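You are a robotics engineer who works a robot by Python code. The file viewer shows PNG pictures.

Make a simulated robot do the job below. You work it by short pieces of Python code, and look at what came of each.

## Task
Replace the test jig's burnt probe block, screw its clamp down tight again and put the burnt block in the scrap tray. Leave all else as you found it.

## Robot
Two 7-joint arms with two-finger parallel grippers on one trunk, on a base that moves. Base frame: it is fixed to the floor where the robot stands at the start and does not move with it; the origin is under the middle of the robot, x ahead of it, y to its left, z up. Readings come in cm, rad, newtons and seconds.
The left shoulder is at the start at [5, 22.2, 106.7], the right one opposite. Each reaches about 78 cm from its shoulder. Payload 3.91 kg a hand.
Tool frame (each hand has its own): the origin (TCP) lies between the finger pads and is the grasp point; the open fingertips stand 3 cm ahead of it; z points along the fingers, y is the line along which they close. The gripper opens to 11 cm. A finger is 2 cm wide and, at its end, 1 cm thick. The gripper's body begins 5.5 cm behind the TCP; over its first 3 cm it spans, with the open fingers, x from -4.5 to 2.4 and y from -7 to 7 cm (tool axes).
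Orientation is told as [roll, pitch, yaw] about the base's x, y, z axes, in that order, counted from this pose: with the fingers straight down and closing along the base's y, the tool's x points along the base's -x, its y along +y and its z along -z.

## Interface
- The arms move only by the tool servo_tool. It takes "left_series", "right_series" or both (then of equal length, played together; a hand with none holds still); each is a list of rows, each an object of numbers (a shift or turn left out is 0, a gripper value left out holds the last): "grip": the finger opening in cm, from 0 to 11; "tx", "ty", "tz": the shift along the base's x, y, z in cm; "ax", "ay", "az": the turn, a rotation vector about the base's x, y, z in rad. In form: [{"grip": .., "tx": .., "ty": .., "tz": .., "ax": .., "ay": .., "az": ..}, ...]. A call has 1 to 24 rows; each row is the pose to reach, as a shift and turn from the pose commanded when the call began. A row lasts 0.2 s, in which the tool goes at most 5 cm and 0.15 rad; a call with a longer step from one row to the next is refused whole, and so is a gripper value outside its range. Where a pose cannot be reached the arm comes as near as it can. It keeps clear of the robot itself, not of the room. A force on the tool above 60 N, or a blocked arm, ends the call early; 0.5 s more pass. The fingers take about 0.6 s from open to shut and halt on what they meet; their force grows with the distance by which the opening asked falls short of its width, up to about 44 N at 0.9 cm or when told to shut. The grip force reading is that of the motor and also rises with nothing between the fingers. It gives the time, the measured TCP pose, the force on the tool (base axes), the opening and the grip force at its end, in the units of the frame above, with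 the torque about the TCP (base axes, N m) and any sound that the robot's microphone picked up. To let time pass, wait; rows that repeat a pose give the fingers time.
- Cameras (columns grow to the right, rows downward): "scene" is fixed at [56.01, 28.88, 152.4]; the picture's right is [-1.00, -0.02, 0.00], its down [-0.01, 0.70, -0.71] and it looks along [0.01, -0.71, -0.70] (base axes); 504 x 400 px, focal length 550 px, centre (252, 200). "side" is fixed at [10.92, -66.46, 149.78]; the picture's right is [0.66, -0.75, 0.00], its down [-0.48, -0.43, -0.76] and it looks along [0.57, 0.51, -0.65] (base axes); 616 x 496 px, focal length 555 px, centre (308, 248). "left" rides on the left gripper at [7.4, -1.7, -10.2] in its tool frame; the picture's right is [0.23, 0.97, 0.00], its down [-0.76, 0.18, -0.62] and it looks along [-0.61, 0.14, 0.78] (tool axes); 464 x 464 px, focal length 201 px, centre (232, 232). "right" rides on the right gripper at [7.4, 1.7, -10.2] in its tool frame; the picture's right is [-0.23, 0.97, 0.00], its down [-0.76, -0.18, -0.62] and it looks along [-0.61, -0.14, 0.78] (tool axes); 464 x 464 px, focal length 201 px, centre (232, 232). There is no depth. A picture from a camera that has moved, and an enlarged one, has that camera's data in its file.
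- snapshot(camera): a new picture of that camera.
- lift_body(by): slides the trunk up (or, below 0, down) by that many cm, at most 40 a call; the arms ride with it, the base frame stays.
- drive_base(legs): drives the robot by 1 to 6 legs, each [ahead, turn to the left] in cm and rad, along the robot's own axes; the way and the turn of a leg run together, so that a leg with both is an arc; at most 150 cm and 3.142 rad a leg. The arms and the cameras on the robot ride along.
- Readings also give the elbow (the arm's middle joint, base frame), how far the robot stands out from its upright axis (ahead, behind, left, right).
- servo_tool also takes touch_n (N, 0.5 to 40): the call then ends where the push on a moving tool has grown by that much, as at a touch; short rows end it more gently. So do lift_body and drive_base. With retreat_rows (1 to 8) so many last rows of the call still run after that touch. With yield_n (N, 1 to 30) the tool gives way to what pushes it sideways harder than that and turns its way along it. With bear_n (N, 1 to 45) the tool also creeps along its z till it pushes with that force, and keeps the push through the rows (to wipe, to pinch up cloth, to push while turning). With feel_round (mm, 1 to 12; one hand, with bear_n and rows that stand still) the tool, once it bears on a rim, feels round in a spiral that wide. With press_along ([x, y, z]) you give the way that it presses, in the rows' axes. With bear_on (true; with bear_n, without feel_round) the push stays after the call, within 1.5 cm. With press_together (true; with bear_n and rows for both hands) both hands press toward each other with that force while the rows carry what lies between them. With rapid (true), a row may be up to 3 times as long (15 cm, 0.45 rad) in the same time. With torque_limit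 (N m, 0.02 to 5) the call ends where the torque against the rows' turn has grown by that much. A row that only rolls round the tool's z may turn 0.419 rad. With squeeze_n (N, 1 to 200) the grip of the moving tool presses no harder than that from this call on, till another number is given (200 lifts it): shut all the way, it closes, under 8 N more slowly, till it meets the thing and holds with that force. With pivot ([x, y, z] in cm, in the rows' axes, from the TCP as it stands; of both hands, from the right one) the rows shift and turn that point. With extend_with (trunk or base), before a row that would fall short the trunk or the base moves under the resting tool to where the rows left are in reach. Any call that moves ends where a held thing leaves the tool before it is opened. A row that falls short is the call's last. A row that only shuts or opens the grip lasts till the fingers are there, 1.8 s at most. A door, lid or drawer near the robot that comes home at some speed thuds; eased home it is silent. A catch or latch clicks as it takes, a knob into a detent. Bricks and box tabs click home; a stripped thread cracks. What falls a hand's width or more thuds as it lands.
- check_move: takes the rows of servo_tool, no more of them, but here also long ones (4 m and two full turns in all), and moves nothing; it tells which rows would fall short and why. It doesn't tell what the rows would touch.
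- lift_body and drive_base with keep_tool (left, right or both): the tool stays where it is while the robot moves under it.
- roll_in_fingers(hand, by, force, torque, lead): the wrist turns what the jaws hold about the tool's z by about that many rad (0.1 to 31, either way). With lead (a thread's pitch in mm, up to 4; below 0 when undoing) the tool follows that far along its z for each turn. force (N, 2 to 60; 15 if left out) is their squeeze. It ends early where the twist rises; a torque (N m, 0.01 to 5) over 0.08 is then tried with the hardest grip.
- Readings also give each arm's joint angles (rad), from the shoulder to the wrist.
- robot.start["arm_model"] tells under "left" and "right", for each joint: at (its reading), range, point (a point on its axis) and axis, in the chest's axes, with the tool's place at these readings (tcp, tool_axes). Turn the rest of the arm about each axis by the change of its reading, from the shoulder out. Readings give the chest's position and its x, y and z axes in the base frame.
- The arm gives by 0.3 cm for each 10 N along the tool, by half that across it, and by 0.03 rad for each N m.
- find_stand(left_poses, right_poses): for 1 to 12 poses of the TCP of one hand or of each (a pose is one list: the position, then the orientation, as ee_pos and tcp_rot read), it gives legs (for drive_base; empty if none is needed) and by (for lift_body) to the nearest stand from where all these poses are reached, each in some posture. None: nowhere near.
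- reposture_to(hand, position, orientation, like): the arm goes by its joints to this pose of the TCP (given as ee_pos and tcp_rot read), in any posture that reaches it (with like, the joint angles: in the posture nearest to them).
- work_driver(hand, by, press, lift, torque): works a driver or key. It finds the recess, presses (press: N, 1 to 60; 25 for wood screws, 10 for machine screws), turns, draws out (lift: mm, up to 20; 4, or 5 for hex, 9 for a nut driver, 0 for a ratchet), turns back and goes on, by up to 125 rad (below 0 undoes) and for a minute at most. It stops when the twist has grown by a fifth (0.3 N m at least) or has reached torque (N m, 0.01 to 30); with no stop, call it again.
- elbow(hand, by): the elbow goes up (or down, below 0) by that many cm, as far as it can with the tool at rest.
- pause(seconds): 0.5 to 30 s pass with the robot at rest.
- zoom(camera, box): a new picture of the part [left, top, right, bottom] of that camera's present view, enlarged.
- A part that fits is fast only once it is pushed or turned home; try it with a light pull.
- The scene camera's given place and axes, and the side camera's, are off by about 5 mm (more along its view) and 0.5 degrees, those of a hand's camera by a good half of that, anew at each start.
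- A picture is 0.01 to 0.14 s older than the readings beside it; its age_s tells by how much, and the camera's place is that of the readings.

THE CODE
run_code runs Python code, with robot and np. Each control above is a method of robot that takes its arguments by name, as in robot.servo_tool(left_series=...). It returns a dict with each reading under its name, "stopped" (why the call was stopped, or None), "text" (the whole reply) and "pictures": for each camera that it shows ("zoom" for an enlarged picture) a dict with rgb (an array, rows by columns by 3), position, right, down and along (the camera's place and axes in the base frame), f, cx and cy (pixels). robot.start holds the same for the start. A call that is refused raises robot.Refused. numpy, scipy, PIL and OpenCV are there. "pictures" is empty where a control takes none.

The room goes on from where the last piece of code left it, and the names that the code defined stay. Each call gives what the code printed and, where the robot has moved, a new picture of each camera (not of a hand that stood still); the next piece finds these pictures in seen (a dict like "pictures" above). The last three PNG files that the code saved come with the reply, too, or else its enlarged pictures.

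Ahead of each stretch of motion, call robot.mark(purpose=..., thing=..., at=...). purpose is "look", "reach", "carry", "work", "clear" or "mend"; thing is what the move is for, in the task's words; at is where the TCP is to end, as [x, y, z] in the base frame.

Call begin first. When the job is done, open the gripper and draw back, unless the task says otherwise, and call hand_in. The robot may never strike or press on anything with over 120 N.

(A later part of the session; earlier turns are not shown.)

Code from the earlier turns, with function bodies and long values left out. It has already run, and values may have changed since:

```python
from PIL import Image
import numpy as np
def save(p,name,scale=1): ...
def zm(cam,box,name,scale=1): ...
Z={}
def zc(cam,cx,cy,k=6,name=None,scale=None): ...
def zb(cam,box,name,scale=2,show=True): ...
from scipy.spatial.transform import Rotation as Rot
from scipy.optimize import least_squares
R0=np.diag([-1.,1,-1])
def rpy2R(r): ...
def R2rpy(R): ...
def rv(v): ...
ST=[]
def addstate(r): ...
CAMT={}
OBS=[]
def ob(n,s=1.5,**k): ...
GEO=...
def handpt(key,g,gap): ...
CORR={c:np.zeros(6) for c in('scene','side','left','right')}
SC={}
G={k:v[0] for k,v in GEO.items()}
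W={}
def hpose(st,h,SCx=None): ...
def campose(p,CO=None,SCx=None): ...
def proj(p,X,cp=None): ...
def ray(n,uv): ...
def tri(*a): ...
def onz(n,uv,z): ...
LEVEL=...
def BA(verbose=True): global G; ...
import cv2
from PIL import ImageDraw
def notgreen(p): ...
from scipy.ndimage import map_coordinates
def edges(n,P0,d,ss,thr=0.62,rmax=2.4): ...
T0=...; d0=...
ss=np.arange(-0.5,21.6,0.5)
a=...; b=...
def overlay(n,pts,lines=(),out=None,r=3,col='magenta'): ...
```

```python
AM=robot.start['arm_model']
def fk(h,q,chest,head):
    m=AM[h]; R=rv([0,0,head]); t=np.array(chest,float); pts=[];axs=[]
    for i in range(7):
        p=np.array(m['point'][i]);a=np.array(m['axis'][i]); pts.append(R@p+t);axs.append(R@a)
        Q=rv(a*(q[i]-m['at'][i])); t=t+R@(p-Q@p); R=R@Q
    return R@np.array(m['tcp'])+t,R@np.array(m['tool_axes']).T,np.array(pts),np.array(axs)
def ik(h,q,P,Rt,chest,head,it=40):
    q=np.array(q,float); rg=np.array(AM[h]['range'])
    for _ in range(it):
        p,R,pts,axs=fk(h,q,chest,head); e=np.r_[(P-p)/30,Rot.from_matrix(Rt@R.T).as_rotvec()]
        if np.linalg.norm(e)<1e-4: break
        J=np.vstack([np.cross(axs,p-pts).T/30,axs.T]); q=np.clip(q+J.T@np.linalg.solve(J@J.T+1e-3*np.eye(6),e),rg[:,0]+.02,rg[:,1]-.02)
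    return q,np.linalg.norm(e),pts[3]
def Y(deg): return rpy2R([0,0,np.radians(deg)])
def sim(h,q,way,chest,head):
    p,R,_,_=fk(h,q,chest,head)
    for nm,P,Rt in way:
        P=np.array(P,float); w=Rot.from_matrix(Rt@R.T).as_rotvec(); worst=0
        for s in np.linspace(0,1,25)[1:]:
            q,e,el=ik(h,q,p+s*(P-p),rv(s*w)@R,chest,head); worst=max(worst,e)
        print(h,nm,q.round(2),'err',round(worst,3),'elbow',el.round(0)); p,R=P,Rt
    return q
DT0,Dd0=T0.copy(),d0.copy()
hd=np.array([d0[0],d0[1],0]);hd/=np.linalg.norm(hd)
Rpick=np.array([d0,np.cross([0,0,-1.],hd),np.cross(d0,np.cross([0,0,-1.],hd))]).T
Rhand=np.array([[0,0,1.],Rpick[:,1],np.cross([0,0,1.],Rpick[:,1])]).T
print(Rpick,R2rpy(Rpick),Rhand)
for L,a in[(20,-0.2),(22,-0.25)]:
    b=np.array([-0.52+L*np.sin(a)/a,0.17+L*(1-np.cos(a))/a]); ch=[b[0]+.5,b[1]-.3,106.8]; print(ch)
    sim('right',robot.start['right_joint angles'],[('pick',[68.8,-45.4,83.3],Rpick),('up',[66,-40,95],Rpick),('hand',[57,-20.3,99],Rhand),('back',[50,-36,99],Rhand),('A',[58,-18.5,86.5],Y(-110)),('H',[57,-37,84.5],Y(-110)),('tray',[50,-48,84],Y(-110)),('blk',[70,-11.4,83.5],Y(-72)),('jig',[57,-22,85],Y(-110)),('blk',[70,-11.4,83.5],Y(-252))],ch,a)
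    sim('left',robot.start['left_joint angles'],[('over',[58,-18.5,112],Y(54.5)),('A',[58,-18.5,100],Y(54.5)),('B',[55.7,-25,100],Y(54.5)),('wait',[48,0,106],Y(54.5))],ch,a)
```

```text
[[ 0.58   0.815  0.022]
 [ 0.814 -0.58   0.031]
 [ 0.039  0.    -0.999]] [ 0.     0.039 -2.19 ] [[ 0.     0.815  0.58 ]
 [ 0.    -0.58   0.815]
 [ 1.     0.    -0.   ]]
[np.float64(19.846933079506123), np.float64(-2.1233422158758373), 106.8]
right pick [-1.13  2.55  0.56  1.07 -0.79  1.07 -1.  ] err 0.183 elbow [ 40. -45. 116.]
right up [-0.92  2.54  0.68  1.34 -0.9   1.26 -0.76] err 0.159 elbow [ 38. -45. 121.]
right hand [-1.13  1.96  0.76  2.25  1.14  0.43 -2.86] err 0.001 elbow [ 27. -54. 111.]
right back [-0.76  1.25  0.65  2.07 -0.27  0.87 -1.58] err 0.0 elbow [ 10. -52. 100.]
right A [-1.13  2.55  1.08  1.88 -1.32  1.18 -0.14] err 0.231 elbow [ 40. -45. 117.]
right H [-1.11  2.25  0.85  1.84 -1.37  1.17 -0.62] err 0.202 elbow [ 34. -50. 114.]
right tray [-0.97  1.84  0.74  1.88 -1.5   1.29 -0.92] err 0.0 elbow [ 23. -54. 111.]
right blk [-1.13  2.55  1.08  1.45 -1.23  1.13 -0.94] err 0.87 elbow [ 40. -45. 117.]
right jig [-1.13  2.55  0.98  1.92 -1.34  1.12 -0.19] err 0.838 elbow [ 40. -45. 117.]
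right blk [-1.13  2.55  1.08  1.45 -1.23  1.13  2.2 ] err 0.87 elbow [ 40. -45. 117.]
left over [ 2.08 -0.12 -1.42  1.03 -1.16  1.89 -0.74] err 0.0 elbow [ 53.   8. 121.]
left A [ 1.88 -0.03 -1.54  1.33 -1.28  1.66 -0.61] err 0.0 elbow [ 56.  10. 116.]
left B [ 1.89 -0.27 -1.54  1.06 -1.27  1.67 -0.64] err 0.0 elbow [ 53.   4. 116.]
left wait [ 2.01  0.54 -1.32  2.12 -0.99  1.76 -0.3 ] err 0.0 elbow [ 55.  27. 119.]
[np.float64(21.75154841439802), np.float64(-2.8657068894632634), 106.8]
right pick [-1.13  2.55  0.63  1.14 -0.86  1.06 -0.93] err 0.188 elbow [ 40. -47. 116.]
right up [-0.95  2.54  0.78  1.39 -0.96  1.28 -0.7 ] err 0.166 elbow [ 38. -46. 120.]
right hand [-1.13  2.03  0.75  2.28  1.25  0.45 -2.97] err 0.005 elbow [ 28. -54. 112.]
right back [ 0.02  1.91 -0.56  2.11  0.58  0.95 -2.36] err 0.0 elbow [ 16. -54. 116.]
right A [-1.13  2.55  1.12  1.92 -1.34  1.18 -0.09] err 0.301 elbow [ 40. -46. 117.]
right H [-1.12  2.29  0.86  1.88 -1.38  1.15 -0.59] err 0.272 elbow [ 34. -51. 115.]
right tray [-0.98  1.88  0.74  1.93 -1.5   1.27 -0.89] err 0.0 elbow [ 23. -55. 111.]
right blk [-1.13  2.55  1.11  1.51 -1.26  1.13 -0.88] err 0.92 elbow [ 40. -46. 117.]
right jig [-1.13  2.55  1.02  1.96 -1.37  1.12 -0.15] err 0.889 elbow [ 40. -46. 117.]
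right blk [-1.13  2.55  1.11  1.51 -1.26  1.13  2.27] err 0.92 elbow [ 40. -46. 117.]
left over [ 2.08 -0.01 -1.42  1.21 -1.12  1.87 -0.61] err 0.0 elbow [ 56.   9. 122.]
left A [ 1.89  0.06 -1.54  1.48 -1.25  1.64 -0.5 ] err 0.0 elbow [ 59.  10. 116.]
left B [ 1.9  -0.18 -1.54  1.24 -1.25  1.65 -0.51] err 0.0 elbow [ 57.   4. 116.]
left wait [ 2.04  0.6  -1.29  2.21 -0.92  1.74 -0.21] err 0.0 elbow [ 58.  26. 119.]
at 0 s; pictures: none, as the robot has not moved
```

```python
def ik(h,q,P,Rt,chest,head,w=0.003):
    q0=np.array(q,float); rg=np.array(AM[h]['range'])
    def f(q):
        p,R,_,_=fk(h,q,chest,head); return np.r_[(P-p)/30,Rot.from_matrix(Rt@R.T).as_rotvec(),w*(q-q0)]
    def J(q):
        p,R,pts,axs=fk(h,q,chest,head); return np.vstack([-np.cross(axs,p-pts).T/30,-axs.T,w*np.eye(7)])
    s=least_squares(f,np.clip(q0,rg[:,0]+.06,rg[:,1]-.06),J,bounds=(rg[:,0]+.05,rg[:,1]-.05),max_nfev=25)
    return s.x,np.linalg.norm(s.fun[:6]),fk(h,s.x,chest,head)[2][3]
def sim(h,q,way,chest,head):
    p,R,_,_=fk(h,q,chest,head)
    for nm,P,Rt in way:
        P=np.array(P,float); w=Rot.from_matrix(Rt@R.T).as_rotvec(); worst=0
        for s in np.linspace(0,1,9)[1:]:
            q,e,el=ik(h,q,p+s*(P-p),rv(s*w)@R,chest,head); worst=max(worst,e)
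        print(h,nm,q.round(2),'err',round(worst,3),'elbow',el.round(0)); p,R=P,Rt
    return q
L,a=20,-0.2
b=np.array([-0.52+L*np.sin(a)/a,0.17+L*(1-np.cos(a))/a]); ch=[b[0]+.5,b[1]-.3,106.8]
q0=np.array(robot.start['right_joint angles'])
for Pt in([66,-45,95],[52,-42,97]):
  for like in([1.3,.6,-.6,1.1,-1.2,1.3,-1],[1.6,.6,-1.2,1.1,-1.2,1.3,-1],[1.9,.6,-1.6,1.1,-1.2,1.3,-1],[2.2,.5,-2.2,1.1,-.8,1.3,-1]):
    q,e,el=ik('right',like,np.array(Pt),Rpick,ch,a)
    path=np.array([fk('right',q0+s*(q-q0),ch,a)[0] for s in np.linspace(0,1,7)])
    print(q.round(2),round(e,4),el.round(0),path.round(0).tolist())
q,e,el=ik('right',[1.9,.6,-1.6,1.1,-1.2,1.3,-1],np.array([66,-45,95]),Rpick,ch,a)
sim('right',q,[('pick',[68.8,-45.4,83.3],Rpick),('up',[66,-40,95],Rpick),('hand',[57,-20.3,99],Rhand),('back',[50,-36,99],Rhand),('A',[58,-18.5,86.5],Y(-110)),('H',[57,-37,84.5],Y(-110)),('tray',[50,-48,84],Y(-110)),('blk',[70,-11.4,83.5],Y(-72)),('jig',[57,-22,85],Y(-110)),('blk',[70,-11.4,83.5],Y(-252))],ch,a)
```

```text
[ 1.49  0.8  -1.18  1.22 -1.72  1.84 -0.75] 0.0001 [ 38. -49. 106.] [[51.0, -39.0, 101.0], [49.0, -49.0, 102.0], [47.0, -56.0, 99.0], [49.0, -57.0, 94.0], [54.0, -54.0, 90.0], [60.0, -50.0, 91.0], [66.0, -45.0, 95.0]]
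[ 1.68  0.83 -1.5   1.22 -1.53  1.71 -0.75] 0.0 [ 37. -49. 109.] [[51.0, -39.0, 101.0], [49.0, -49.0, 102.0], [47.0, -55.0, 98.0], [49.0, -55.0, 93.0], [54.0, -52.0, 89.0], [61.0, -48.0, 90.0], [66.0, -45.0, 95.0]]
[ 1.88  0.81 -1.84  1.22 -1.33  1.57 -0.77] 0.0 [ 37. -49. 113.] [[51.0, -39.0, 101.0], [48.0, -50.0, 101.0], [47.0, -54.0, 97.0], [50.0, -53.0, 91.0], [55.0, -49.0, 88.0], [61.0, -45.0, 89.0], [66.0, -45.0, 95.0]]
[ 2.16  0.68 -2.41  1.22 -0.96  1.34 -0.87] 0.0 [ 37. -46. 119.] [[51.0, -39.0, 101.0], [48.0, -49.0, 100.0], [47.0, -52.0, 94.0], [52.0, -48.0, 88.0], [57.0, -42.0, 86.0], [62.0, -40.0, 87.0], [66.0, -45.0, 95.0]]
[ 1.36  1.19 -1.    1.91 -1.5   1.92 -0.44] 0.0001 [ 27. -54. 105.] [[51.0, -39.0, 101.0], [48.0, -46.0, 102.0], [45.0, -49.0, 100.0], [44.0, -50.0, 98.0], [46.0, -48.0, 96.0], [49.0, -45.0, 95.0], [52.0, -42.0, 97.0]]
[ 1.65  1.23 -1.35  1.91 -1.43  1.8  -0.45] 0.0001 [ 26. -54. 108.] [[51.0, -39.0, 101.0], [47.0, -46.0, 102.0], [44.0, -50.0, 100.0], [44.0, -50.0, 97.0], [46.0, -48.0, 95.0], [49.0, -45.0, 95.0], [52.0, -42.0, 97.0]]
[ 1.98  1.24 -1.74  1.91 -1.36  1.69 -0.47] 0.0 [ 25. -54. 111.] [[51.0, -39.0, 101.0], [47.0, -47.0, 102.0], [44.0, -50.0, 99.0], [44.0, -49.0, 96.0], [47.0, -46.0, 94.0], [50.0, -43.0, 95.0], [52.0, -42.0, 97.0]]
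[ 2.57  1.09 -2.5   1.91 -1.16  1.42 -0.56] 0.0 [ 24. -52. 119.] [[51.0, -39.0, 101.0], [46.0, -47.0, 101.0], [44.0, -49.0, 97.0], [47.0, -46.0, 94.0], [50.0, -41.0, 93.0], [52.0, -38.0, 94.0], [52.0, -42.0, 97.0]]
right pick [ 1.64  0.71 -1.88  1.05 -1.36  1.34 -0.84] err 0.0 elbow [ 40. -47. 108.]
right up [ 1.88  0.77 -1.84  1.34 -1.32  1.55 -0.62] err 0.0 elbow [ 38. -48. 113.]
right hand [ 0.77  1.24 -0.98  2.25 -0.33  0.22 -1.54] err 0.0 elbow [ 23. -54.  99.]
right back [ 0.44  1.8  -0.88  2.07  0.41  0.9  -2.19] err 0.0 elbow [ 13. -53. 112.]
right A [-1.1   2.52  1.02  2.02 -1.33  1.11 -0.18] err 0.162 elbow [ 40. -45. 117.]
right H [-1.08  2.26  0.81  1.84 -1.35  1.14 -0.63] err 0.112 elbow [ 34. -50. 115.]
right tray [-0.93  1.85  0.69  1.88 -1.49  1.28 -0.92] err 0.0 elbow [ 23. -54. 111.]
right blk [-1.1   2.52  0.99  1.9  -1.31  0.94 -0.97] err 0.55 elbow [ 40. -45. 117.]
right jig [-1.1   2.52  0.94  2.   -1.35  1.08 -0.22] err 0.49 elbow [ 40. -45. 117.]
right blk [-1.1   2.52  0.99  1.9  -1.31  0.94  2.18] err 0.55 elbow [ 40. -45. 117.]
at 0 s; pictures: none, as the robot has not moved
```

```python
LAST=robot.start
def upd(r,show=True):
    global LAST
    LAST=r; addstate(r)
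    if show:
        print('stopped:',r.get('stopped'))
        for h in('left','right'):
            if h+'_ee_pos' in r: print(h,r[h+'_ee_pos'],r[h+'_tcp_rot'],'F',r[h+'_wrist_force'],'T',r[h+'_torque'],'gap',r[h+'_finger_gap'],r[h+'_finger_force'],'q',r[h+'_joint angles'])
    return r
robot.mark(purpose='reach',thing='screwdriver',at=[68.8,-45.4,83.3])
r=upd(robot.drive_base(legs=[[18.5,-0.2]])); print(r['text'])
```

```text
stopped: None
left [51.75, -7.77, 101.48] [0.0, 0.0, -0.195] F [0.6, 0.7, 1.1] T [0.03, 0.0, 0.02] gap 10.99 0.1 q [1.805, 0.286, -1.349, 1.836, -1.272, 1.782, -1.536]
right [49.39, -38.72, 100.46] [-0.002, 0.0, -0.197] F [-0.8, 0.0, 0.5] T [0.01, 0.05, -0.02] gap 11.01 0.0 q [-0.353, 2.255, 0.457, 1.955, -0.967, 1.358, -2.546]
clock: 2.0
left_ee_pos: [51.75, -7.77, 101.48]
left_tcp_rot: [0.0, 0.0, -0.195]
left_wrist_force: [0.6, 0.7, 1.1]
left_torque: [0.03, 0.0, 0.02]
left_finger_gap: 10.99
left_finger_force: 0.1
left_joint angles: [1.805, 0.286, -1.349, 1.836, -1.272, 1.782, -1.536]
left_elbow: [56.4, 20.02, 113.7]
right_ee_pos: [49.39, -38.72, 100.46]
right_tcp_rot: [-0.002, 0.0, -0.197]
right_wrist_force: [-0.8, 0.0, 0.5]
right_torque: [0.01, 0.05, -0.02]
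right_finger_gap: 11.01
right_finger_force: 0.0
right_joint angles: [-0.353, 2.255, 0.457, 1.955, -0.967, 1.358, -2.546]
right_elbow: [22.15, -48.34, 124.51]
trunk travel left (down, up): [-30.9, 17.3]
robot x, y, heading: [18.37, -1.75, -0.199]
stands out: [42.6, 29.3, 34.4, 52.2]
chest position: [18.21, -1.78, 106.76]
chest axes: [[0.9804, -0.1971, 0.0], [0.1971, 0.9804, 0.0], [0.0, 0.0, 1.0]]
at 2 s; pictures: scene, right, left, side
```

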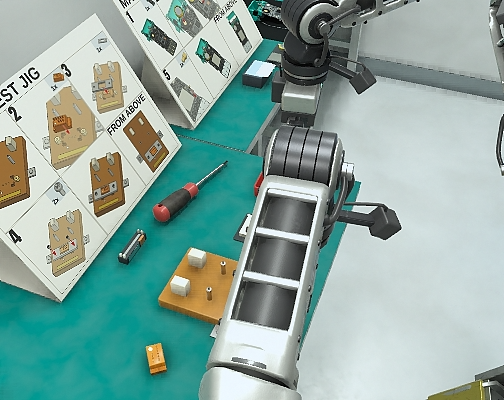

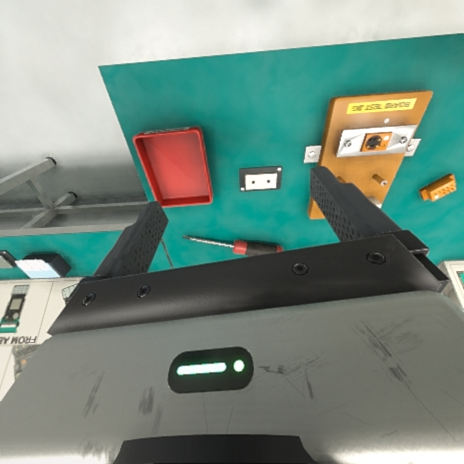

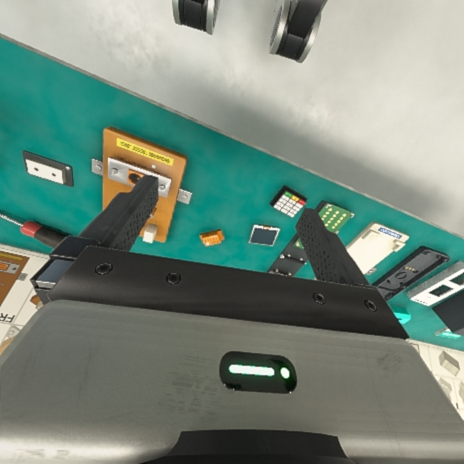

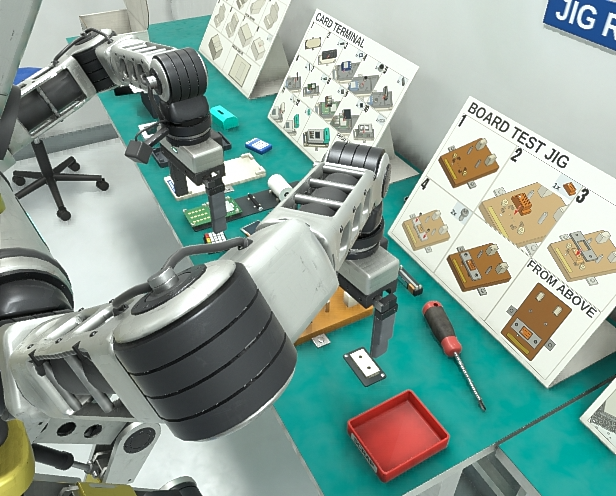

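```python
def zc(cam,cx,cy,k=6,name=None,scale=2,show=True):
    Wd,H={'scene':(504,400),'side':(616,496),'left':(464,464),'right':(464,464)}[cam]
    w,h=round(Wd/k),round(H/k)
    x0=int(np.clip(round(cx-w/2),0,Wd-w)); y0=int(np.clip(round(cy-h/2),0,H-h))
    r=robot.zoom(camera=cam,box=[x0,y0,x0+w,y0+h]); p=r['pictures']['zoom']; p['cam']=cam; p['scale']=scale; p['st']=len(ST)-1
    Z[name]=p
    if show: save(p,name+'.png',scale)
    return p
def za(cam,X,k,name,scale=2,show=True):
    base=dict(Z[{'scene':'C0','side':'S0','left':'L0','right':'R0'}[cam]]); base['st']=len(ST)-1
    u,v=proj(base,X); return zc(cam,u,v,k,name,scale,show)
def pred(n,keys=None):
    p=Z[n]; H,Wd=np.array(p['rgb'].shape[:2])*p['scale']
    print(n,{k:tuple(int(round(v)) for v in proj(p,W[k])) for k in (keys or W) if 0<proj(p,W[k])[0]<Wd and 0<proj(p,W[k])[1]<H})
zc('right',362,145,3.7,'r1a'); zc('right',245,210,3.5,'r1b'); zc('left',160,195,3.3,'l1a')
for n in('r1a','r1b','l1a'): pred(n)
```

```text
r1a {'A': (780, 431), 'B': (366, 459), 'cl_mf': (273, 552), 'cl_mn': (324, 355), 'cl_pf': (777, 519), 'cl_pn': (872, 313), 'dotj': (646, 284), 'doto': (646, 411), 'lab_mf': (347, 232), 'lab_mn': (366, 156), 'lab_pf': (835, 194), 'pinm': (340, 764), 'pinp': (627, 747), 'tabm': (93, 540), 'tabp': (826, 489), 'wb2': (610, 903)}
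r1b {'H1': (633, 257), 'H2': (527, 263), 'd_bnd': (85, 654), 'd_hole': (688, 806), 'd_tip': (32, 643), 'r_mf': (476, 313), 'r_mn': (473, 217), 'r_pf': (682, 302), 'r_pn': (690, 203), 'rv1': (709, 176), 'rv2': (454, 314), 't_pf': (229, 402)}
l1a {'A': (468, 421), 'B': (152, 313), 'cl_mf': (112, 356), 'cl_mn': (116, 221), 'cl_pf': (501, 485), 'cl_pn': (529, 366), 'dotj': (413, 280), 'dotn': (770, 788), 'doto': (361, 366), 'lab_mf': (169, 141), 'lab_mn': (171, 91), 'lab_pf': (534, 277), 'n_bot': (855, 690), 'n_fl': (854, 704), 'n_mf': (758, 804), 'n_mn': (732, 752), 'n_pf': (855, 782), 'n_pn': (833, 730), 'pinm': (166, 538), 'pinp': (392, 607), 'tabm': (46, 292), 'tabp': (615, 485), 'wb1': (401, 783), 'wb2': (412, 720), 'wb3': (343, 767)}
at 2 s; pictures: r1a.png, r1b.png, l1a.png
```

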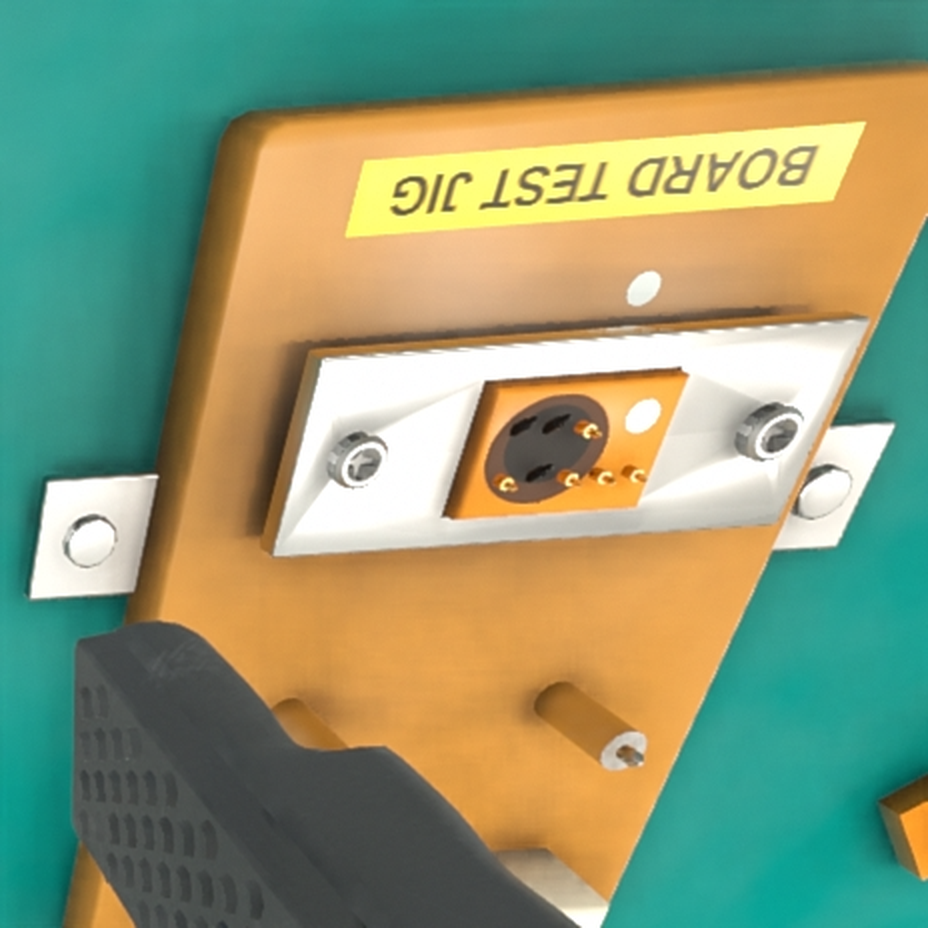

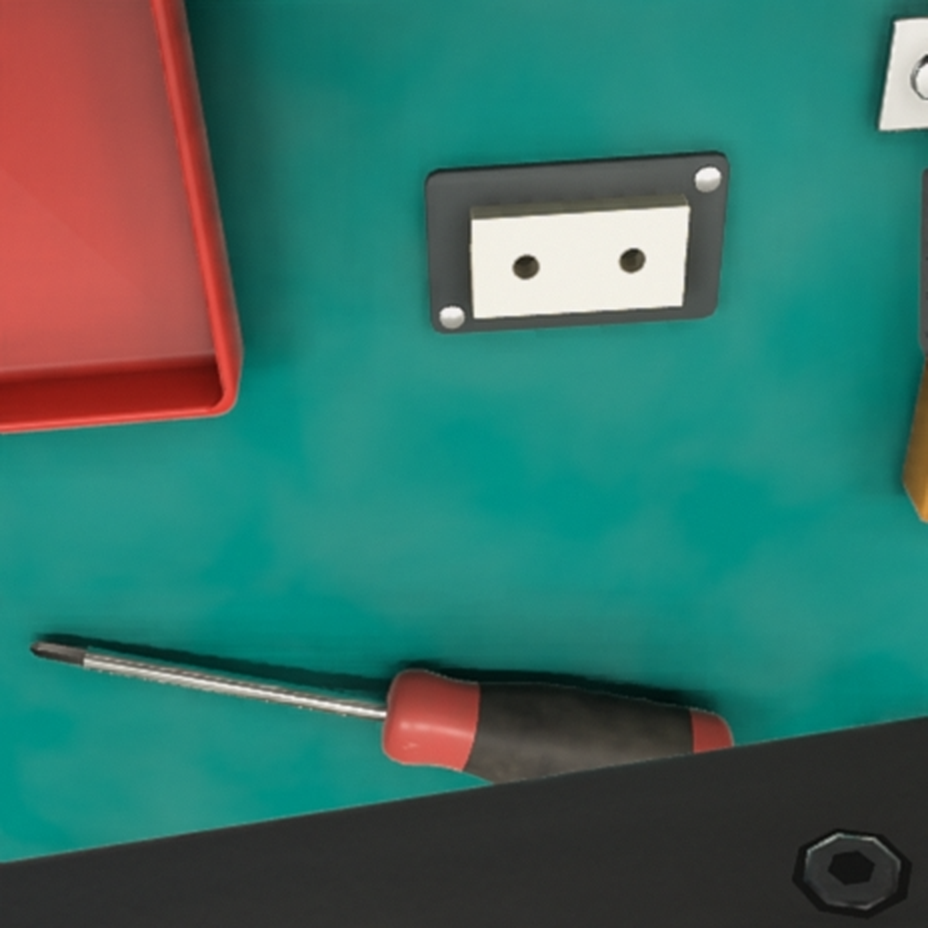

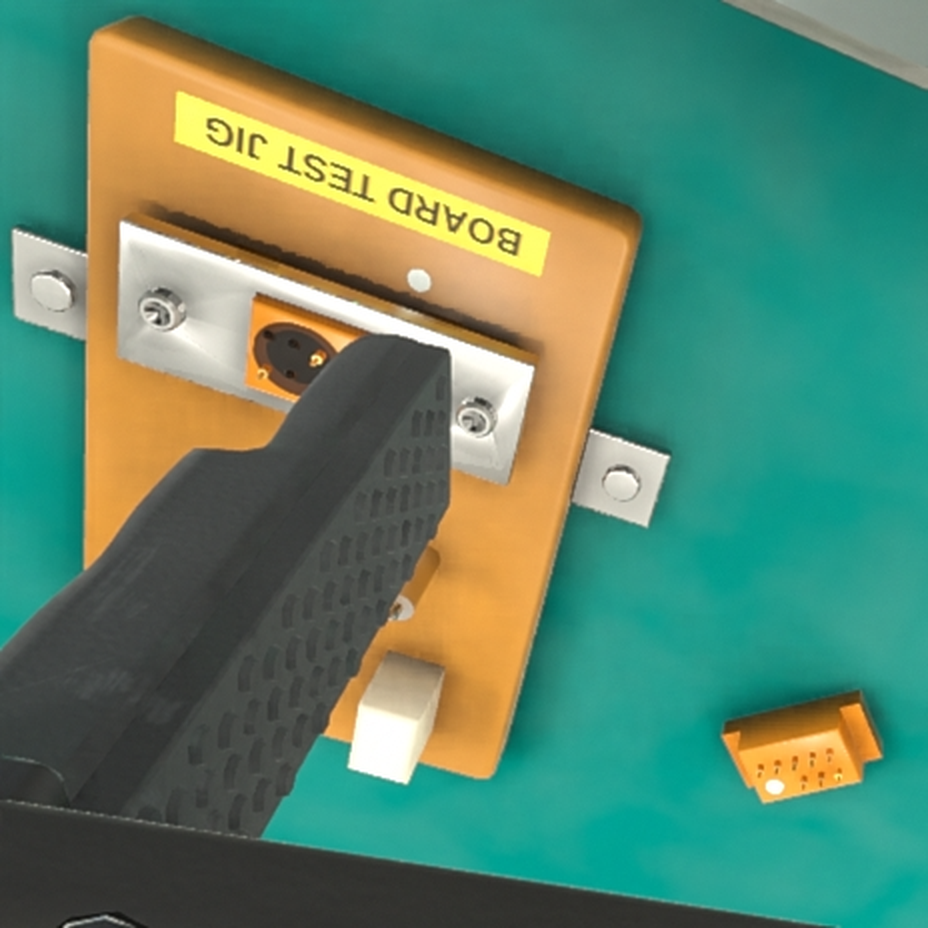

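```python
ob('r1a',A=(778,435),B=(363,463),cl_mf=(271,556),cl_mn=(322,359),cl_pf=(775,523),cl_pn=(870,317),dotj=(644,288),doto=(643,416),lab_mf=(345,237),lab_mn=(364,160),lab_pf=(834,199),pinp=(624,750),tabm=(92,543),tabp=(825,493))
ob('r1b',H1=(632,260),H2=(526,266),r_mf=(474,318),r_mn=(471,220),r_pf=(682,306),r_pn=(690,206),rv1=(708,180),rv2=(452,318))
ob('r1b',3,d_bnd=(84,658),d_tip=(30,648))
ob('l1a',A=(473,421),B=(158,313),cl_mf=(118,356),cl_mn=(121,221),cl_pf=(507,485),cl_pn=(535,366),dotj=(419,280),dotn=(775,787),lab_mf=(174,141),lab_mn=(177,91),lab_pf=(541,277),tabm=(51,291),tabp=(621,484),n_bot=(861,690))
BA(['A','B','H1','H2','d_tip','n_bot','dotj'])
def cur(h): return ST[-1][h][0].copy(),ST[-1][h][1].copy(),ST[-1][h][2]
from math import comb
def bez(c,s):
    n=len(c)-1; return sum(comb(n,i)*s**i*(1-s)**(n-i)*np.asarray(c[i],float) for i in range(n+1))
def sub(s,a,b): return float(np.clip((s-a)/(b-a),0,1))
def plan(h,P,R=None,via=(),grip=None,rs=(0,1),gs=(0,.7),base=None):
    p0,Rc,g0=cur(h)
    if base is not None: p0,Rc=base
    w=np.zeros(3) if R is None else Rot.from_matrix(R@Rc.T).as_rotvec()
    c=[p0]+list(via)+[P]
    return lambda s:(bez(c,s)-p0,w*sub(s,*rs),None if grip is None else min(11,g0+(grip-g0)*sub(s,*gs)))
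def row(t,w=(0,0,0),g=None):
    d=dict(tx=float(t[0]),ty=float(t[1]),tz=float(t[2]),ax=float(w[0]),ay=float(w[1]),az=float(w[2]))
    if g is not None: d['grip']=float(g)
    return d
def rows(fs,v=3.5,om=0.135,nmin=2):
    S=np.linspace(0,1,201); cost=np.zeros(200)+1e-6
    for f in fs.values():
        a=[f(s) for s in S]; t=np.array([x[0] for x in a]); w=Rot.from_rotvec(np.array([x[1] for x in a]))
        cost=np.maximum(cost,np.maximum(np.linalg.norm(np.diff(t,axis=0),axis=1)/v,(w[1:]*w[:-1].inv()).magnitude()/om))
    L=np.r_[0,np.cumsum(cost)]
    for n in range(nmin,25):
        k=np.arange(n); sp=np.minimum(1,np.minimum((k+1)/2.5,(n-k)/3.))
        if sp.sum()>=L[-1]: break
    ss=np.interp(np.cumsum(sp)/sp.sum()*L[-1],L,S)
    return {h+'_series':[row(*f(s)) for s in ss] for h,f in fs.items()}
def go(v=3.5,om=0.135,nmin=2,opt={},**fs): return upd(robot.servo_tool(**rows(fs,v,om,nmin),**opt))
def chk(v=3.5,om=0.135,**fs):
    a=rows(fs,v,om); print([len(x) for x in a.values()],robot.check_move(**a)['text'])
Ppick=DT0+12*Dd0-2.15*Rpick[:,2]; print(Ppick)
chk(right=plan('right',Ppick,Rpick,via=[Ppick+[0,0,14]],grip=5.5))
chk(right=plan('right',[70,-11.4,84],Y(-140)))
ch=LAST['chest position']; hdg=-0.1984; q0=np.array(LAST['right_joint angles'])
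for Pt in([66,-45,96],[60,-44,98],[56,-43,98]):
  for like in([1.5,.8,-1.2,1.2,-1.7,1.8,-.7],[1.7,.8,-1.5,1.2,-1.5,1.7,-.7],[1.9,.8,-1.8,1.2,-1.3,1.6,-.7]):
    q,e,el=ik('right',like,np.array(Pt),Rpick,ch,hdg)
    path=np.array([fk('right',q0+s*(q-q0),ch,hdg)[0] for s in np.linspace(0,1,7)])
    print(q.round(2),round(e,4),el.round(0),path.round(0).tolist())
```

```text
rms 0.40861405018251434 [('r_rest', 'r_pf', array([-3.6, -0.6]))]
scene [0.234 0.446 0.461] [ 0.441  0.043 -0.137]
side [ 0.012  0.228 -0.26 ] [ 0.165 -0.098  0.029]
left [-0.053 -0.113 -0.419] [0.081 0.038 0.28 ]
right [-0.041  0.24   0.109] [-0.415  0.084 -0.261]
{'padx': 0.958, 'pady': 0.067, 'padz': 2.993, 'fsx': 0.549, 'fsy': 1.598, 'fsz': -4.829, 'bx': 2.331, 'bi': 2.511, 'bo': 4.579, 'bz': -6.403}
A [ 58.122 -18.53   83.331] [0.052 0.044 0.113]
B [ 55.689 -25.064  83.328] [0.05  0.042 0.113]
H1 [ 57.425 -36.15   81.076] [0.057 0.05  0.119]
H2 [ 56.59  -38.392  81.076] [0.057 0.052 0.119]
d_tip [ 61.876 -55.205  80.578] [0.096 0.107 0.163]
n_bot [68.313 -9.636 80.056] [0.069 0.056 0.123]
dotj [ 55.426 -19.755  81.628] [0.052 0.043 0.114]
[ 68.713 -45.493  83.282]
[17] right hand would fall short: row 13, 14, 15, 16, 17 (row 13: joint 1, 2 at its end (1 is at the shoulder); short by 0.9 cm and 0.07 rad; another posture of the arm reaches the last pose; with extend_with the robot looks for a place from which the rows are in reach)
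[19] right hand would fall short: row 10, 11, 12, 13, 14, 15, 16, 17, 18, 19 (row 10: joint 1, 2 at its end (1 is at the shoulder); short by 0.4 cm and 0.017 rad; another posture of the arm reaches the last pose; with extend_with the robot looks for a place from which the rows are in reach)
[ 1.55  0.74 -1.22  1.1  -1.72  1.84 -0.81] 0.0 [ 38. -47. 107.] [[49.0, -39.0, 100.0], [47.0, -50.0, 102.0], [46.0, -56.0, 99.0], [48.0, -57.0, 94.0], [53.0, -54.0, 90.0], [60.0, -50.0, 91.0], [66.0, -45.0, 96.0]]
[ 1.71  0.76 -1.52  1.1  -1.52  1.72 -0.8 ] 0.0 [ 37. -48. 110.] [[49.0, -39.0, 100.0], [47.0, -50.0, 102.0], [46.0, -55.0, 98.0], [48.0, -56.0, 92.0], [54.0, -52.0, 89.0], [60.0, -48.0, 90.0], [66.0, -45.0, 96.0]]
[ 1.86  0.75 -1.82  1.1  -1.33  1.6  -0.82] 0.0 [ 37. -47. 113.] [[49.0, -39.0, 100.0], [47.0, -50.0, 101.0], [46.0, -55.0, 97.0], [49.0, -54.0, 91.0], [55.0, -50.0, 88.0], [61.0, -46.0, 89.0], [66.0, -45.0, 96.0]]
[ 1.53  0.93 -1.17  1.44 -1.62  1.91 -0.64] 0.0 [ 33. -51. 107.] [[49.0, -39.0, 100.0], [47.0, -48.0, 102.0], [45.0, -53.0, 100.0], [46.0, -54.0, 96.0], [50.0, -52.0, 94.0], [55.0, -48.0, 94.0], [60.0, -44.0, 98.0]]
[ 1.74  0.96 -1.49  1.44 -1.48  1.77 -0.65] 0.0 [ 32. -51. 110.] [[49.0, -39.0, 100.0], [46.0, -48.0, 102.0], [44.0, -53.0, 99.0], [46.0, -53.0, 95.0], [50.0, -50.0, 93.0], [56.0, -47.0, 94.0], [60.0, -44.0, 98.0]]
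[ 1.96  0.95 -1.81  1.44 -1.33  1.65 -0.67] 0.0 [ 32. -51. 114.] [[49.0, -39.0, 100.0], [46.0, -48.0, 101.0], [44.0, -52.0, 98.0], [46.0, -52.0, 94.0], [51.0, -48.0, 92.0], [56.0, -45.0, 93.0], [60.0, -44.0, 98.0]]
[ 1.51  1.04 -1.15  1.65 -1.55  1.91 -0.55] 0.0 [ 30. -52. 107.] [[49.0, -39.0, 100.0], [46.0, -47.0, 102.0], [44.0, -51.0, 100.0], [44.0, -52.0, 97.0], [47.0, -50.0, 95.0], [52.0, -47.0, 95.0], [56.0, -43.0, 98.0]]
[ 1.75  1.08 -1.47  1.65 -1.44  1.78 -0.56] 0.0 [ 29. -52. 110.] [[49.0, -39.0, 100.0], [46.0, -47.0, 102.0], [44.0, -51.0, 100.0], [44.0, -51.0, 96.0], [48.0, -49.0, 94.0], [52.0, -45.0, 95.0], [56.0, -43.0, 98.0]]
[ 1.99  1.07 -1.8   1.65 -1.34  1.67 -0.58] 0.0 [ 28. -52. 113.] [[49.0, -39.0, 100.0], [46.0, -47.0, 102.0], [44.0, -51.0, 99.0], [45.0, -50.0, 95.0], [49.0, -47.0, 93.0], [53.0, -44.0, 94.0], [56.0, -43.0, 98.0]]
at 2 s; pictures: scene, side
```

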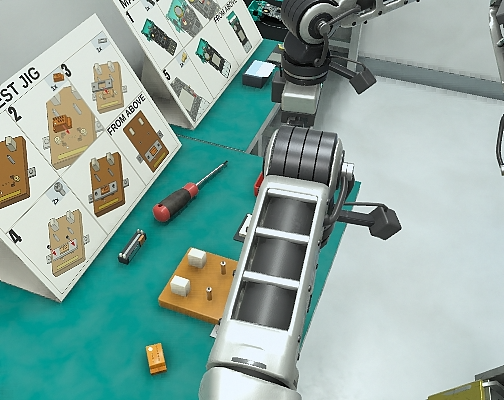

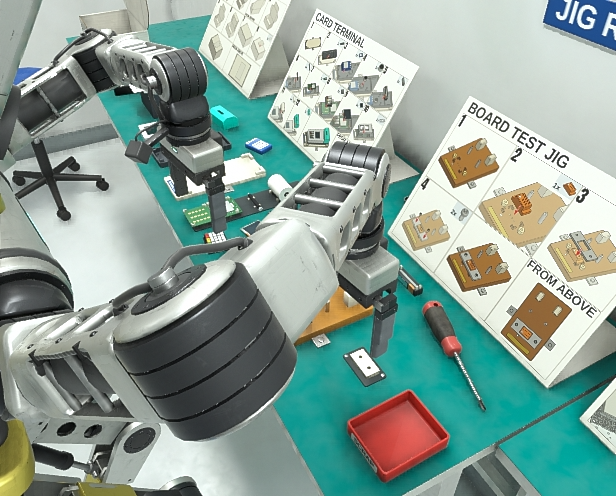

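```python
robot.mark(purpose='reach',thing='screwdriver',at=Ppick.tolist())
q,e,el=ik('right',[1.62,0.95,-1.3,1.44,-1.56,1.85,-0.645],np.array([60,-44,98.]),Rpick,ch,hdg)
r=upd(robot.reposture_to(hand='right',position=[60,-44,98],orientation=R2rpy(Rpick).tolist(),like=q.tolist())); print(r['text'])
chk(right=plan('right',Ppick,Rpick,via=[Ppick+[0,0,11]],grip=5.5))
```

```text
stopped: None
left [51.79, -7.77, 101.46] [0.0, 0.0, -0.197] F [0.0, 0.1, 0.8] T [0.02, 0.01, 0.02] gap 10.99 0.1 q [1.801, 0.286, -1.353, 1.84, -1.278, 1.778, -1.534]
right [60.06, -43.94, 97.96] [-0.001, 0.041, -2.192] F [0.2, 0.4, -0.2] T [0.0, -0.01, -0.01] gap 11.01 0.0 q [1.611, 0.948, -1.297, 1.443, -1.559, 1.847, -0.644]
clock: 6.1
left_ee_pos: [51.79, -7.77, 101.46]
left_tcp_rot: [0.0, 0.0, -0.197]
left_wrist_force: [0.0, 0.1, 0.8]
left_torque: [0.02, 0.01, 0.02]
left_finger_gap: 10.99
left_finger_force: 0.1
left_joint angles: [1.801, 0.286, -1.353, 1.84, -1.278, 1.778, -1.534]
left_elbow: [56.47, 20.01, 113.93]
right_ee_pos: [60.06, -43.94, 97.96]
right_tcp_rot: [-0.001, 0.041, -2.192]
right_wrist_force: [0.2, 0.4, -0.2]
right_torque: [0.0, -0.01, -0.01]
right_finger_gap: 11.01
right_finger_force: 0.0
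right_joint angles: [1.611, 0.948, -1.297, 1.443, -1.559, 1.847, -0.644]
right_elbow: [32.51, -51.18, 108.28]
trunk travel left (down, up): [-30.9, 17.3]
robot x, y, heading: [18.4, -1.76, -0.199]
stands out: [56.1, 29.3, 34.4, 51.8]
chest position: [18.28, -1.78, 106.85]
chest axes: [[0.9804, -0.1972, -0.0001], [0.1972, 0.9804, -0.0002], [0.0001, 0.0001, 1.0]]
[8] every row is in reach
at 6 s; pictures: scene, right, side
```

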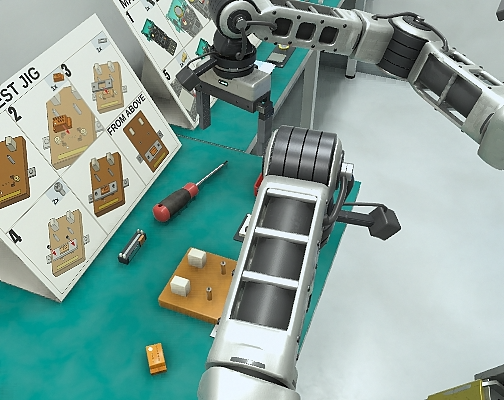

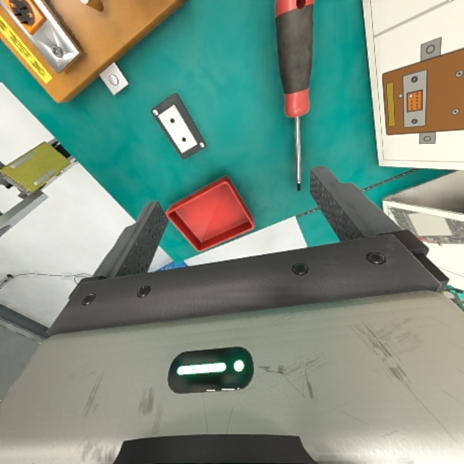

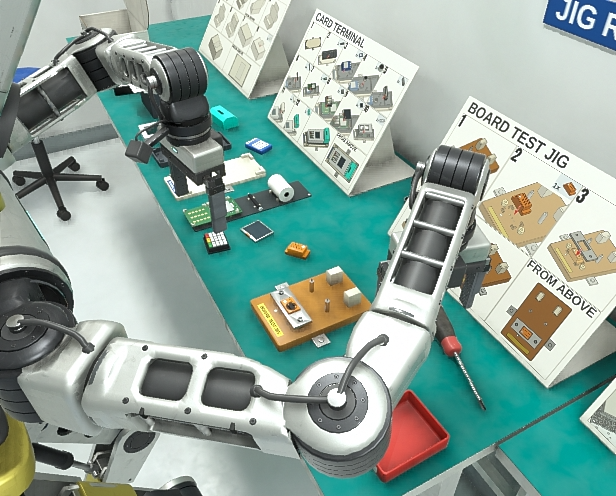

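```python
zc('right',180,125,5,'r2a'); zc('right',70,55,3.6,'r2b'); zc('right',295,100,2.3,'r2c')
for n in('r2a','r2b','r2c'): pred(n)
overlay('r2c',[DT0+s*Dd0 for s in range(0,21)])
```

```text
r2a {'H1': (377, 434), 'H2': (494, 621), 'r_mf': (623, 663), 'r_mn': (476, 752), 'r_pf': (394, 280), 'r_pn': (237, 389), 'rv1': (206, 352), 'rv2': (673, 673)}
r2b {'B': (352, 382), 'cl_mf': (521, 394), 'cl_mn': (365, 541), 'lab_mf': (329, 571), 'lab_mn': (284, 615), 'tabm': (767, 586)}
r2c {'d_bnd': (476, 837), 'd_hole': (483, 12), 'd_tip': (479, 878), 'r_mf': (11, 663), 'rv2': (34, 668), 't_pf': (144, 841)}
at 6 s; pictures: r2a.png, r2b.png, r2c.png
```

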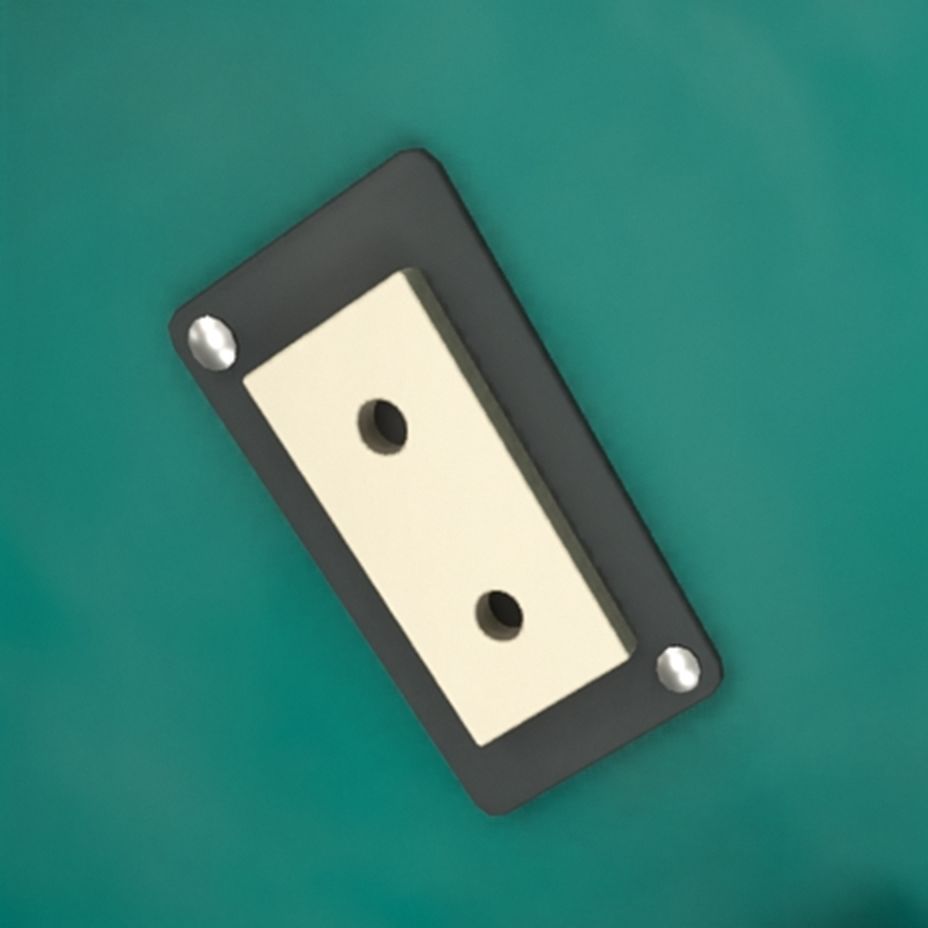

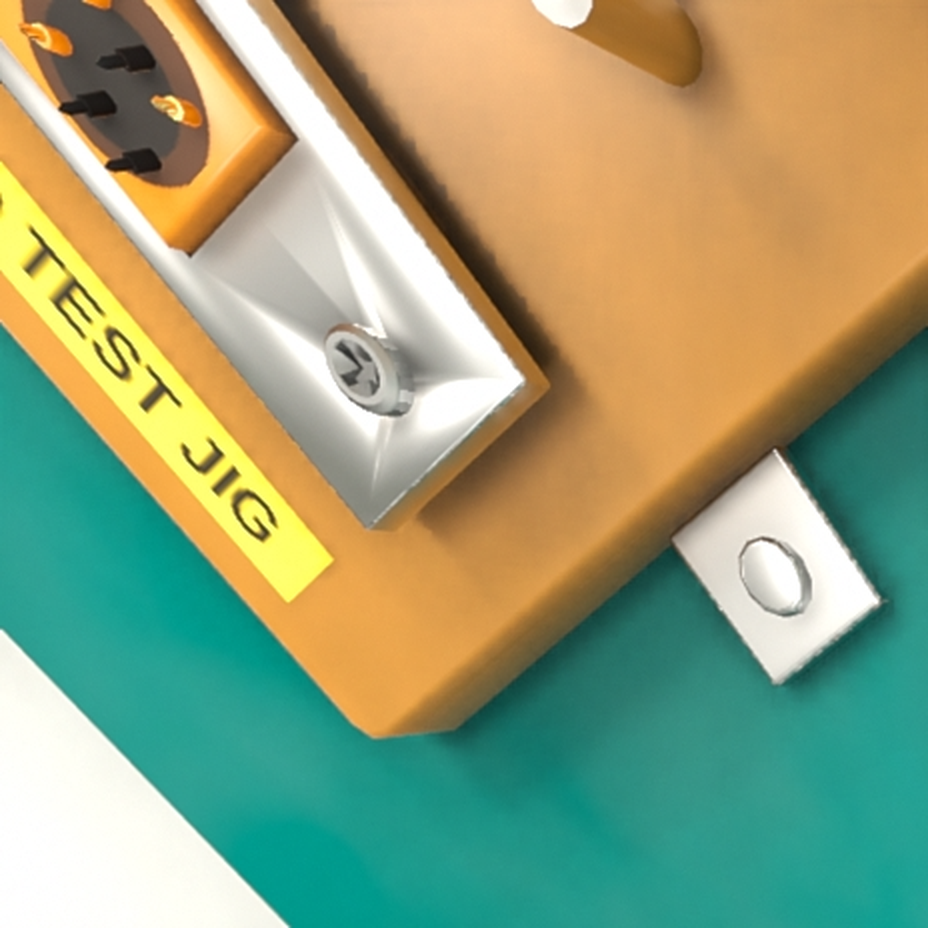

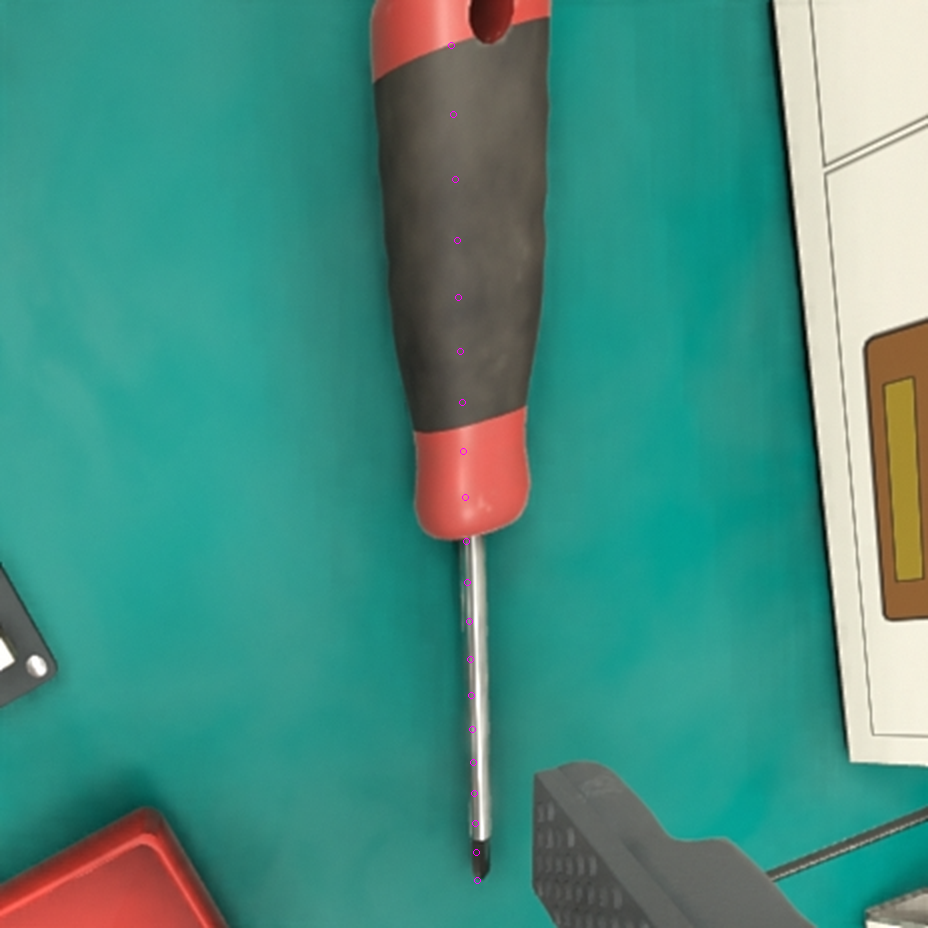

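```python
ob('r2a',H1=(382,426),H2=(499,615),r_mf=(629,657),r_mn=(481,747),r_pf=(402,269),r_pn=(242,380),rv1=(212,343),rv2=(678,669))
ob('r2b',2,B=(356,369),cl_mf=(527,383),cl_mn=(370,529),lab_mf=(334,560),lab_mn=(289,604),tabm=(772,577))
ob('r2c',3,d_bnd=(480,838),d_tip=(482,880))
BA(['A','B','H1','H2','d_tip','n_bot','dotj'])
T0,d0=DT0.copy(),Dd0.copy()
for it in range(3):
    A=[];b=[]
    for n in('c_drv','s_drv','r2c'):
        for s,c,w,nrm in edges(n,T0,d0,[4,5,6,7,8,12,13,14,15,16,17,18]):
            A.append(np.r_[nrm,s*nrm]);b.append(c)
    x=np.linalg.lstsq(np.array(A),np.array(b),rcond=1e-3)[0]; T0=T0+x[:3]; d0=d0+x[3:]; d0/=np.linalg.norm(d0)
T0=T0+d0*np.dot(W['d_tip']-T0,d0)
print(T0,d0,np.std(b)); assert np.linalg.norm(T0-DT0)<0.5
DT0,Dd0=T0,d0
hd=np.array([d0[0],d0[1],0]);hd/=np.linalg.norm(hd); yy=np.cross([0,0,-1.],hd)
Rpick=np.array([d0,yy,np.cross(d0,yy)]).T
Ppick=DT0+11.9*Dd0-2.15*Rpick[:,2]; print(Ppick); assert 83.15<Ppick[2]<83.5
robot.mark(purpose='reach',thing='screwdriver',at=Ppick.tolist())
r=go(v=3,right=plan('right',Ppick,Rpick,via=[Ppick+[0,0,12],Ppick+[0,0,7]],grip=5.0))
if not r['stopped'] and np.linalg.norm(cur('right')[0]-Ppick)<0.3:
    r=upd(robot.servo_tool(right_series=[row([0,0,0],g=0)],squeeze_n=35))
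```

```text
rms 0.4139859886839447 [('r_rest', 'r_pf', array([-3.3, -0.3]))]
scene [0.219 0.472 0.389] [ 0.464  0.032 -0.123]
side [-0.003  0.231 -0.3  ] [ 0.175 -0.074 -0.005]
left [-0.052 -0.118 -0.419] [0.047 0.025 0.267]
right [-0.042  0.236  0.11 ] [-0.454  0.086 -0.318]
{'padx': 0.959, 'pady': 0.063, 'padz': 2.988, 'fsx': 0.549, 'fsy': 1.605, 'fsz': -4.833, 'bx': 2.331, 'bi': 2.512, 'bo': 4.581, 'bz': -6.402}
A [ 58.156 -18.533  83.32 ] [0.04  0.039 0.107]
B [ 55.725 -25.067  83.318] [0.037 0.034 0.107]
H1 [ 57.459 -36.162  81.076] [0.039 0.032 0.111]
H2 [ 56.619 -38.409  81.077] [0.039 0.033 0.111]
d_tip [ 61.908 -55.245  80.609] [0.072 0.082 0.154]
n_bot [68.359 -9.631 80.041] [0.054 0.054 0.114]
dotj [ 55.46  -19.76   81.609] [0.039 0.039 0.107]
[ 61.941 -55.271  80.641] [0.574 0.817 0.047] 0.01610677024854785
[ 68.715 -45.625  83.343]
stopped: None
left [51.78, -7.79, 101.47] [0.0, 0.0, -0.197] F [-0.3, 0.1, 0.6] T [0.02, 0.02, 0.01] gap 10.99 0.1 q [1.801, 0.286, -1.353, 1.84, -1.278, 1.778, -1.534]
right [68.75, -45.78, 83.33] [0.002, 0.044, -2.182] F [0.3, -0.2, 0.9] T [0.01, 0.0, 0.04] gap 4.99 0.0 q [1.396, 0.661, -1.377, 0.918, -1.698, 1.525, -0.916]
stopped: None
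left [51.78, -7.78, 101.48] [0.0, 0.0, -0.195] F [0.4, 0.6, -0.2] T [0.0, 0.01, 0.02] gap 10.99 0.1 q [1.801, 0.286, -1.353, 1.84, -1.278, 1.778, -1.534]
right [68.76, -45.76, 83.38] [0.004, 0.043, -2.178] F [-0.4, -0.2, 0.7] T [-0.01, -0.02, 0.03] gap 2.6 33.5 q [1.396, 0.661, -1.377, 0.918, -1.7, 1.527, -0.916]
at 9 s; pictures: scene, right, side
```

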